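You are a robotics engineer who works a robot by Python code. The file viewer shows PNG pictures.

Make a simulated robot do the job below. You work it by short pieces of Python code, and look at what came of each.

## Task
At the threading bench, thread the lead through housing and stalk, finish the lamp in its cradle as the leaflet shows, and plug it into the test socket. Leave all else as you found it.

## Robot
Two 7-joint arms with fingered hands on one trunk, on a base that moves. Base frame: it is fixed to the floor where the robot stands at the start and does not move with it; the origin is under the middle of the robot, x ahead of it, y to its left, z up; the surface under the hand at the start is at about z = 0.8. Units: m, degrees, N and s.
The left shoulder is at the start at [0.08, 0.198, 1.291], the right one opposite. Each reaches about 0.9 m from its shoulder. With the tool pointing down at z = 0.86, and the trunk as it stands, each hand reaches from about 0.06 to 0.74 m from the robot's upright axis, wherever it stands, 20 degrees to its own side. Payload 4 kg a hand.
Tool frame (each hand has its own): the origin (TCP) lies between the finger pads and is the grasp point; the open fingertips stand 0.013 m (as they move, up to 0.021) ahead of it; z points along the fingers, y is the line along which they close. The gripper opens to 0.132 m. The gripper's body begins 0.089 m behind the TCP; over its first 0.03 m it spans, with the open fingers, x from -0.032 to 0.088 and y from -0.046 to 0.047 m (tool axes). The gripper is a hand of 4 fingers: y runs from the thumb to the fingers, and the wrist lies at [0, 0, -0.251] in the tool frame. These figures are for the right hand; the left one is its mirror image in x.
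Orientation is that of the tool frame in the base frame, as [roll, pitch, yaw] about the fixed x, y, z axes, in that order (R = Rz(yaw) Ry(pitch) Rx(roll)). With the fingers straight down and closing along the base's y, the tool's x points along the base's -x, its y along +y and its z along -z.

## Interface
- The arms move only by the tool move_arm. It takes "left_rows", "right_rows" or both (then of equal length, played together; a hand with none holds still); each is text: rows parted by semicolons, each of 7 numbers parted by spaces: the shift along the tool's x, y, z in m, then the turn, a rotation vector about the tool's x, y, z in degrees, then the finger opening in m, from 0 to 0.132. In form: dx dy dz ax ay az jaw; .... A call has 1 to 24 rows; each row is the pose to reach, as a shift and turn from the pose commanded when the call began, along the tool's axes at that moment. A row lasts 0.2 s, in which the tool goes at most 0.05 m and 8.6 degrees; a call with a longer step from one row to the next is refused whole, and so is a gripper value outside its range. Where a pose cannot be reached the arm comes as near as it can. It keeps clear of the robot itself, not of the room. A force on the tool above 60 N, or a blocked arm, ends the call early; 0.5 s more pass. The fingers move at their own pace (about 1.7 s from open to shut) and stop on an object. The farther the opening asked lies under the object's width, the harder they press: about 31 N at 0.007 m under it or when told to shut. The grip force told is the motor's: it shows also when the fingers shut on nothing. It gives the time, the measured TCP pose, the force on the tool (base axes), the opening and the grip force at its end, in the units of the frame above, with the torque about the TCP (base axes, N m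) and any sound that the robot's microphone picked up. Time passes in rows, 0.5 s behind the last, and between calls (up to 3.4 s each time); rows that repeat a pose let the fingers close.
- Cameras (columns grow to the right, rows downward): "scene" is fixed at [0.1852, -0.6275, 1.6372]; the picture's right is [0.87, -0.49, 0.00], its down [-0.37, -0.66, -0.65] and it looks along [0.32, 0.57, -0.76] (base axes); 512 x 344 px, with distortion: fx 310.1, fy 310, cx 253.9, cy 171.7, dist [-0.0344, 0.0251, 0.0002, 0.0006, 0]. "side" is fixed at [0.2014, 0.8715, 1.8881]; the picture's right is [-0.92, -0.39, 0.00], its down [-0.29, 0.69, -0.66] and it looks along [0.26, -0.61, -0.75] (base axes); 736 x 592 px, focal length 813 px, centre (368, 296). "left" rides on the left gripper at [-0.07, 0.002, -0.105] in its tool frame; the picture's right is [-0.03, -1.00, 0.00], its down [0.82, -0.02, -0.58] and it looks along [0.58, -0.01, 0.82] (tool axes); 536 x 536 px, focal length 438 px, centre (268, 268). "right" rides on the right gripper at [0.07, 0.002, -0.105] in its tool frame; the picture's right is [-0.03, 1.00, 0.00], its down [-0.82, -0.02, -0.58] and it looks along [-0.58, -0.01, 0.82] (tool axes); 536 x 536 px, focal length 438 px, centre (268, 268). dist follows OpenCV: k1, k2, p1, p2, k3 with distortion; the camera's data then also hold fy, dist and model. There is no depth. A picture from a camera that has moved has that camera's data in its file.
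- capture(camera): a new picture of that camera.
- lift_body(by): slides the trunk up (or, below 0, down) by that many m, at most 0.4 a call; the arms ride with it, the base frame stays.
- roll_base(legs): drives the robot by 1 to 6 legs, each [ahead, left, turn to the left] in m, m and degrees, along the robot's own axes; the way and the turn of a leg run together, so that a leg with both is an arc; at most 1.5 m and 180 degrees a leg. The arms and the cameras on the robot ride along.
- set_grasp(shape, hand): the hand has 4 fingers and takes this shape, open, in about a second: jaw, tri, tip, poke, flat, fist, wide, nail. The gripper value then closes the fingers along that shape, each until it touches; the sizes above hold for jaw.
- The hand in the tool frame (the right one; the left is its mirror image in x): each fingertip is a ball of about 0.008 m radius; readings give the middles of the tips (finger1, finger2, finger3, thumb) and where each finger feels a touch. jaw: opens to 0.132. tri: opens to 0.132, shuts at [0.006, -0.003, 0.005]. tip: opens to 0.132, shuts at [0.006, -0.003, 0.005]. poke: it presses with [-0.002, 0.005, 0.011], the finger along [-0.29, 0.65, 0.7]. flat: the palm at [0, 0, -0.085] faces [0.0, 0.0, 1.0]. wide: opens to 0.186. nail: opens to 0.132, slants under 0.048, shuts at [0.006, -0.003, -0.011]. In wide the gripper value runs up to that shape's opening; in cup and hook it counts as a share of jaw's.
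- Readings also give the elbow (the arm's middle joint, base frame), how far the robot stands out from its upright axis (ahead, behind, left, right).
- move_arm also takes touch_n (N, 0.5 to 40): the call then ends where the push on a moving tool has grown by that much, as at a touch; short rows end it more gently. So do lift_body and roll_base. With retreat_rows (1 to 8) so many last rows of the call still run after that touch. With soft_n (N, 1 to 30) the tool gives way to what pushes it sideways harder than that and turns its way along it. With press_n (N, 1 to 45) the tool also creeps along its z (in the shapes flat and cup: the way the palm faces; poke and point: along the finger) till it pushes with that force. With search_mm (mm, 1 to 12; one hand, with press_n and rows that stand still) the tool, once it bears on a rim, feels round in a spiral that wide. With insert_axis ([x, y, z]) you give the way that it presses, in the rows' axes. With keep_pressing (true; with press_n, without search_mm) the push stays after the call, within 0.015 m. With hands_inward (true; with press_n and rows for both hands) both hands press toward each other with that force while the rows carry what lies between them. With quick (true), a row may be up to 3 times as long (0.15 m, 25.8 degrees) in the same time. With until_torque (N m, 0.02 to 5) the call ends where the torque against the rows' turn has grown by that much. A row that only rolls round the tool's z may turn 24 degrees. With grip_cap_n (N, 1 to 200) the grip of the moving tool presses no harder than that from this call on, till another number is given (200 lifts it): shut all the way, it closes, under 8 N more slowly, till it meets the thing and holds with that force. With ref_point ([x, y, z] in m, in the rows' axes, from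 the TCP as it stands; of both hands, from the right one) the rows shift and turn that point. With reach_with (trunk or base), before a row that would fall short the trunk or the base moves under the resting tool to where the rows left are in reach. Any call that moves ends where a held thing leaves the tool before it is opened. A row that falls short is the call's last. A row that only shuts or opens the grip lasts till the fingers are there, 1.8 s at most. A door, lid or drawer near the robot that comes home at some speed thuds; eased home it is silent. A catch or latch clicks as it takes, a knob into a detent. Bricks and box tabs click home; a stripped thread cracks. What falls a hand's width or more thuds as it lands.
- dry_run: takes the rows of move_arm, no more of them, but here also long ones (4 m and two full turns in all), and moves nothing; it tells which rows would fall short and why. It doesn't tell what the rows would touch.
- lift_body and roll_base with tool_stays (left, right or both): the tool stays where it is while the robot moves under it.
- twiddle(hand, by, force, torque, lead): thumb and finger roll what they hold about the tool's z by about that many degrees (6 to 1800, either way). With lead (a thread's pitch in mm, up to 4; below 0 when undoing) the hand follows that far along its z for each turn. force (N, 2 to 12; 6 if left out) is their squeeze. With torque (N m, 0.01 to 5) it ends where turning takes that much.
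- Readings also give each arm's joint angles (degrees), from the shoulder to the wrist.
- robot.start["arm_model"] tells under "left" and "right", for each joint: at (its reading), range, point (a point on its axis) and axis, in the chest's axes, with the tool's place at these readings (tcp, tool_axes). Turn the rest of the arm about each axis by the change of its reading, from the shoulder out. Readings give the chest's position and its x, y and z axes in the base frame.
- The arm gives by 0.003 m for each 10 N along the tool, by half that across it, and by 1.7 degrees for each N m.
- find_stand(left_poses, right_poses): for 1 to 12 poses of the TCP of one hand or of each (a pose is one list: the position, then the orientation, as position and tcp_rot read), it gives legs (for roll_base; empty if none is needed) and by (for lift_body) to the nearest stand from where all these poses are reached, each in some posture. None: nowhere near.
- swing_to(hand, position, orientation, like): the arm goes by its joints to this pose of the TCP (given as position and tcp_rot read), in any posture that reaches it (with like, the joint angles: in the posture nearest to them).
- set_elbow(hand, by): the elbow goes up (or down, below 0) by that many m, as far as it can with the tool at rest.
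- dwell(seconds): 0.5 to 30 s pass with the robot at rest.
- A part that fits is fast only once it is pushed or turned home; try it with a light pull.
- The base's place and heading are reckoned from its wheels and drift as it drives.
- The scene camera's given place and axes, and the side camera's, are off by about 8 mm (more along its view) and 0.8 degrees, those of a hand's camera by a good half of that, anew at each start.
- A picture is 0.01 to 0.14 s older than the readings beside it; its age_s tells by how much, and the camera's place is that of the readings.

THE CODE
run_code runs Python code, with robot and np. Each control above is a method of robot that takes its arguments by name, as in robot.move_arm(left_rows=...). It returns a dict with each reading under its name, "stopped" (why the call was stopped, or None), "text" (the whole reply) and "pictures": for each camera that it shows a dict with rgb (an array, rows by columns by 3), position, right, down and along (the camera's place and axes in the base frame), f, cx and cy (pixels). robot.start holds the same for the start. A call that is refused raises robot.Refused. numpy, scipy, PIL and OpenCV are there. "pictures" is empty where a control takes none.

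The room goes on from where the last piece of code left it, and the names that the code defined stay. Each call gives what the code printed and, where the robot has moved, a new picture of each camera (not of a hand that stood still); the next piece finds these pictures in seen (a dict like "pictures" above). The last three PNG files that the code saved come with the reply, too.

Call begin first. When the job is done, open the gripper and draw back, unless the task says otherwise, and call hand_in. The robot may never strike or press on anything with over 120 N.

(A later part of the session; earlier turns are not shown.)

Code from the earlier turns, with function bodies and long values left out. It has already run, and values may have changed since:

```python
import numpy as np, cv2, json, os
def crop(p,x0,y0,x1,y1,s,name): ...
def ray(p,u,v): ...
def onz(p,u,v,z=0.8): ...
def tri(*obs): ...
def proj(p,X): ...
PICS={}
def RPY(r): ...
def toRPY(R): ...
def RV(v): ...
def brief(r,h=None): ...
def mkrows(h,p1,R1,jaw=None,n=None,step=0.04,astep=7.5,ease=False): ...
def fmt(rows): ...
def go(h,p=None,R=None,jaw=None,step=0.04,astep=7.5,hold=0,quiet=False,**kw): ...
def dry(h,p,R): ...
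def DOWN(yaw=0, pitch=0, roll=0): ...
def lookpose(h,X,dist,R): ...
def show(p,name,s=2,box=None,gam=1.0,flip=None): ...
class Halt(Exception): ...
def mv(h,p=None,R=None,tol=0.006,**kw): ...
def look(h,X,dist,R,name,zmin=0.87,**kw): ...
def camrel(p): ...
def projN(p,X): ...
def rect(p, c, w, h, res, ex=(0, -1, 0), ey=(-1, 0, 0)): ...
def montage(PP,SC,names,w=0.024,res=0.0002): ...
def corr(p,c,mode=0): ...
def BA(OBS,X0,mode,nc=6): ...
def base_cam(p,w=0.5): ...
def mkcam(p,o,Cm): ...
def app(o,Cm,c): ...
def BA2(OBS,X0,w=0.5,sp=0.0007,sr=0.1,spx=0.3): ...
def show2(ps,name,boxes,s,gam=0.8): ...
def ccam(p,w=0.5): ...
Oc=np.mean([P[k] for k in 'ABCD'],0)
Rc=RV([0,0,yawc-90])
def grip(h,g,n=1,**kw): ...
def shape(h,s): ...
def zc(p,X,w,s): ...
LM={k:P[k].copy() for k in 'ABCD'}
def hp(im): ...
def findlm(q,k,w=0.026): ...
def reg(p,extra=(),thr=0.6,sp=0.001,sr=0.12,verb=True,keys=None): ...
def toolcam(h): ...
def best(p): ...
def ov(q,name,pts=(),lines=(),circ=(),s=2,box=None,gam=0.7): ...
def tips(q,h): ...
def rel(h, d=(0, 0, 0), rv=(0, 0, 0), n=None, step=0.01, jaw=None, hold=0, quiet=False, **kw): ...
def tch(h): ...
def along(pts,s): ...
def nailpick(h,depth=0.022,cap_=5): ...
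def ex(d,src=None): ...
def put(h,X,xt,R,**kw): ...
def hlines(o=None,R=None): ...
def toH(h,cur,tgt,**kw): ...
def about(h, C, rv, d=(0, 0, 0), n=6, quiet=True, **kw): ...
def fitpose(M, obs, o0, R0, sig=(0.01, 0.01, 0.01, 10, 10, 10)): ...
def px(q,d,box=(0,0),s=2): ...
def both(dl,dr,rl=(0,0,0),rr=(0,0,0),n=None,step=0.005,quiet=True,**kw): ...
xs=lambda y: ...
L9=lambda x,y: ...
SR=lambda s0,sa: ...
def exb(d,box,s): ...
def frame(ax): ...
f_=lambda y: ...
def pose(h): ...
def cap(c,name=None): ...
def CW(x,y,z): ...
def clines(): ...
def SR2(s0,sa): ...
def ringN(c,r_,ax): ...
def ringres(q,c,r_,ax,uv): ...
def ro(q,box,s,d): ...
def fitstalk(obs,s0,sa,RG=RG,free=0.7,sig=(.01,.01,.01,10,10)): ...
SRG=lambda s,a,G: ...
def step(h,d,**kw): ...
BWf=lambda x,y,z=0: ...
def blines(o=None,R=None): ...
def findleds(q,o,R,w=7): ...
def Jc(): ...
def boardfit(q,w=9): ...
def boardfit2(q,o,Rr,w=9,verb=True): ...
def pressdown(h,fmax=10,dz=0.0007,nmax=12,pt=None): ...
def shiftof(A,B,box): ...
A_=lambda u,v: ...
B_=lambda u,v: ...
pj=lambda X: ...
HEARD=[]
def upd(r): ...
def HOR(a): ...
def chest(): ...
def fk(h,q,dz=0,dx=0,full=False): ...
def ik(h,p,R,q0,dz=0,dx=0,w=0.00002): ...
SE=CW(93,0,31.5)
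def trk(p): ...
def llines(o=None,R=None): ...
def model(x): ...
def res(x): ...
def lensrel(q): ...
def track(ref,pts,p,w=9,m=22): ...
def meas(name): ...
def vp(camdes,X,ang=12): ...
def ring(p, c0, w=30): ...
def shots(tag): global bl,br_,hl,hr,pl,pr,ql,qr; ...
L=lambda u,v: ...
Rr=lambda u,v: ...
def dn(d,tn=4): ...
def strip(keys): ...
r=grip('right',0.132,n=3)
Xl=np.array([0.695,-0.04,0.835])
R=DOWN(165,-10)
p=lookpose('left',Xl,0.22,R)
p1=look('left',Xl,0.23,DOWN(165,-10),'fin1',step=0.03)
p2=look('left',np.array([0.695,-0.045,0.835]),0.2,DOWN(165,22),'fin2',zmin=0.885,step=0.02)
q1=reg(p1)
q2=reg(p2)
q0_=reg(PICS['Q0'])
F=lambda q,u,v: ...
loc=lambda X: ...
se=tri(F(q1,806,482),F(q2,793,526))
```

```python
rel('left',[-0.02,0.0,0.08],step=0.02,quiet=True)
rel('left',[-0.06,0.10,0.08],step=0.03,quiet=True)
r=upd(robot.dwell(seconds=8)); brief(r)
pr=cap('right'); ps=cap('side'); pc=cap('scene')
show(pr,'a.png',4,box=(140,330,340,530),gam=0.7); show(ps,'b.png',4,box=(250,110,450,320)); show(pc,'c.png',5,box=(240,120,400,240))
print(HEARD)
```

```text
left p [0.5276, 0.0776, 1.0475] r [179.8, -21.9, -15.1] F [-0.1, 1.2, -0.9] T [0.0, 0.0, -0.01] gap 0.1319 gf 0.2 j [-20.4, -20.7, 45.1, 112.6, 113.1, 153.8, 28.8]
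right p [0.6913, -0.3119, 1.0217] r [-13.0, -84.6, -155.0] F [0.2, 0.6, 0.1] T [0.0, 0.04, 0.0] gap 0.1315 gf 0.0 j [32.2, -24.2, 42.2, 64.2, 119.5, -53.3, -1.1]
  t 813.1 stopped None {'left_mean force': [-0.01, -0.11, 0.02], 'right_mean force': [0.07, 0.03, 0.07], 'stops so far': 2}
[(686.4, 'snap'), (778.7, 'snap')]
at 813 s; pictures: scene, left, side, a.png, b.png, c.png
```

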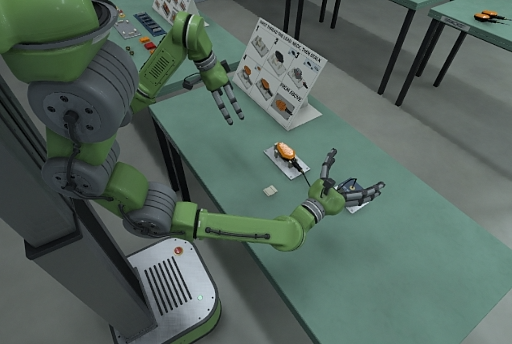

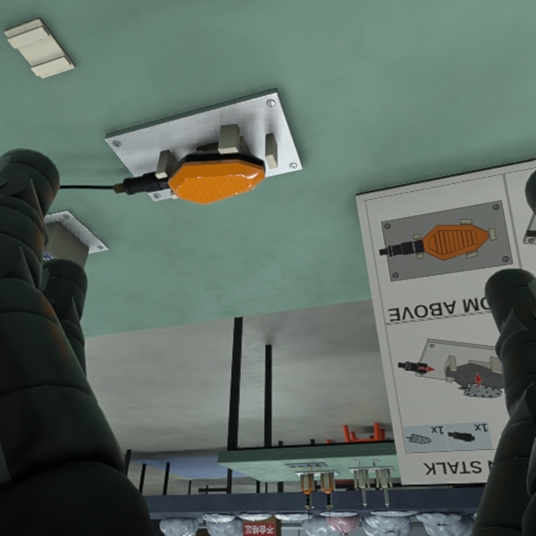

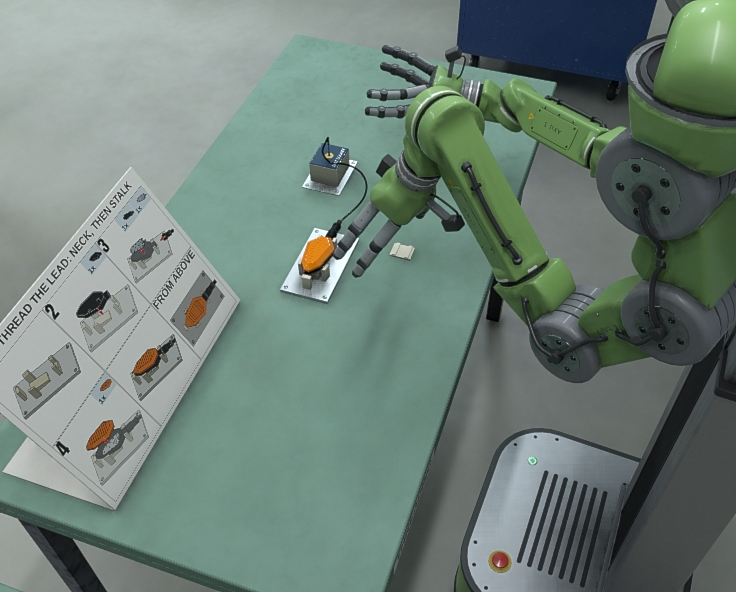

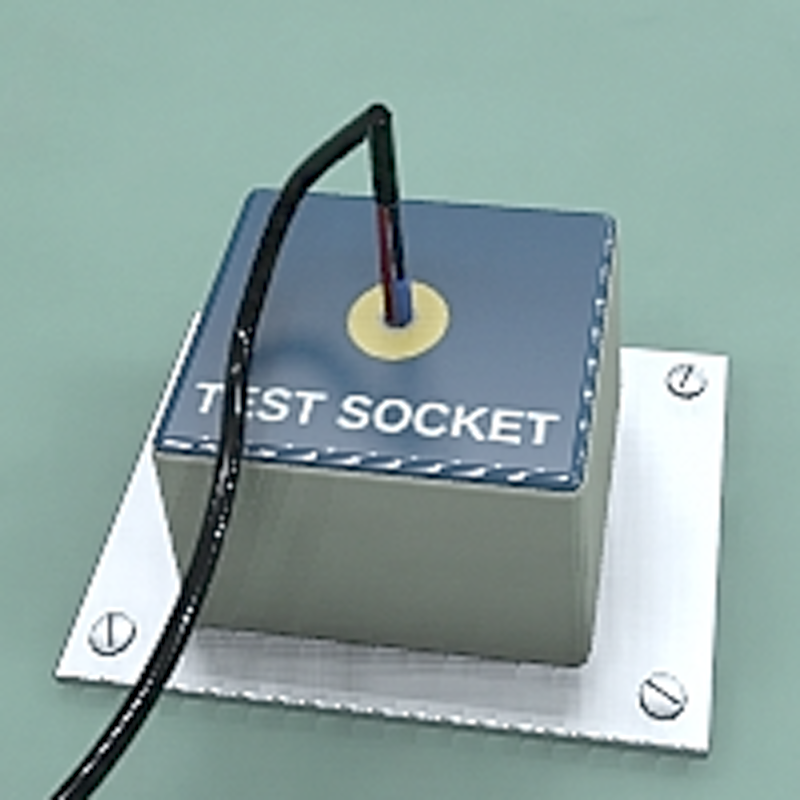

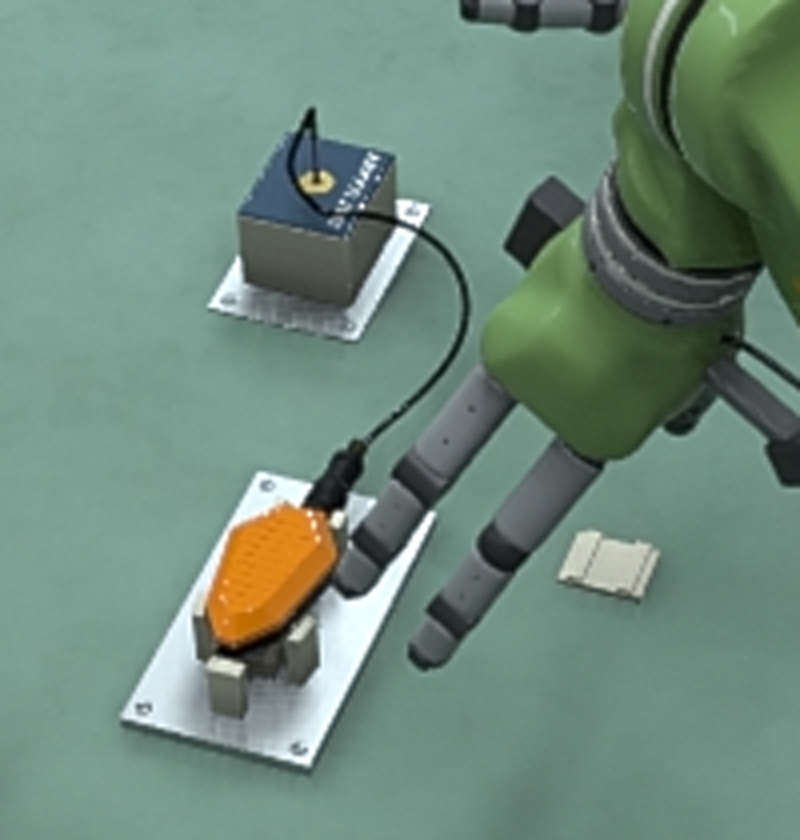

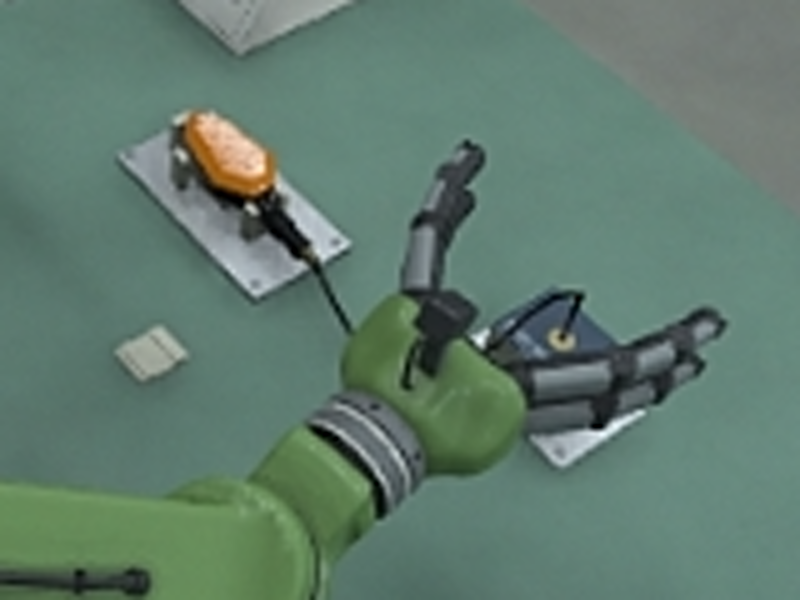

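Request:
hand_in()

```text
Handed in.
```

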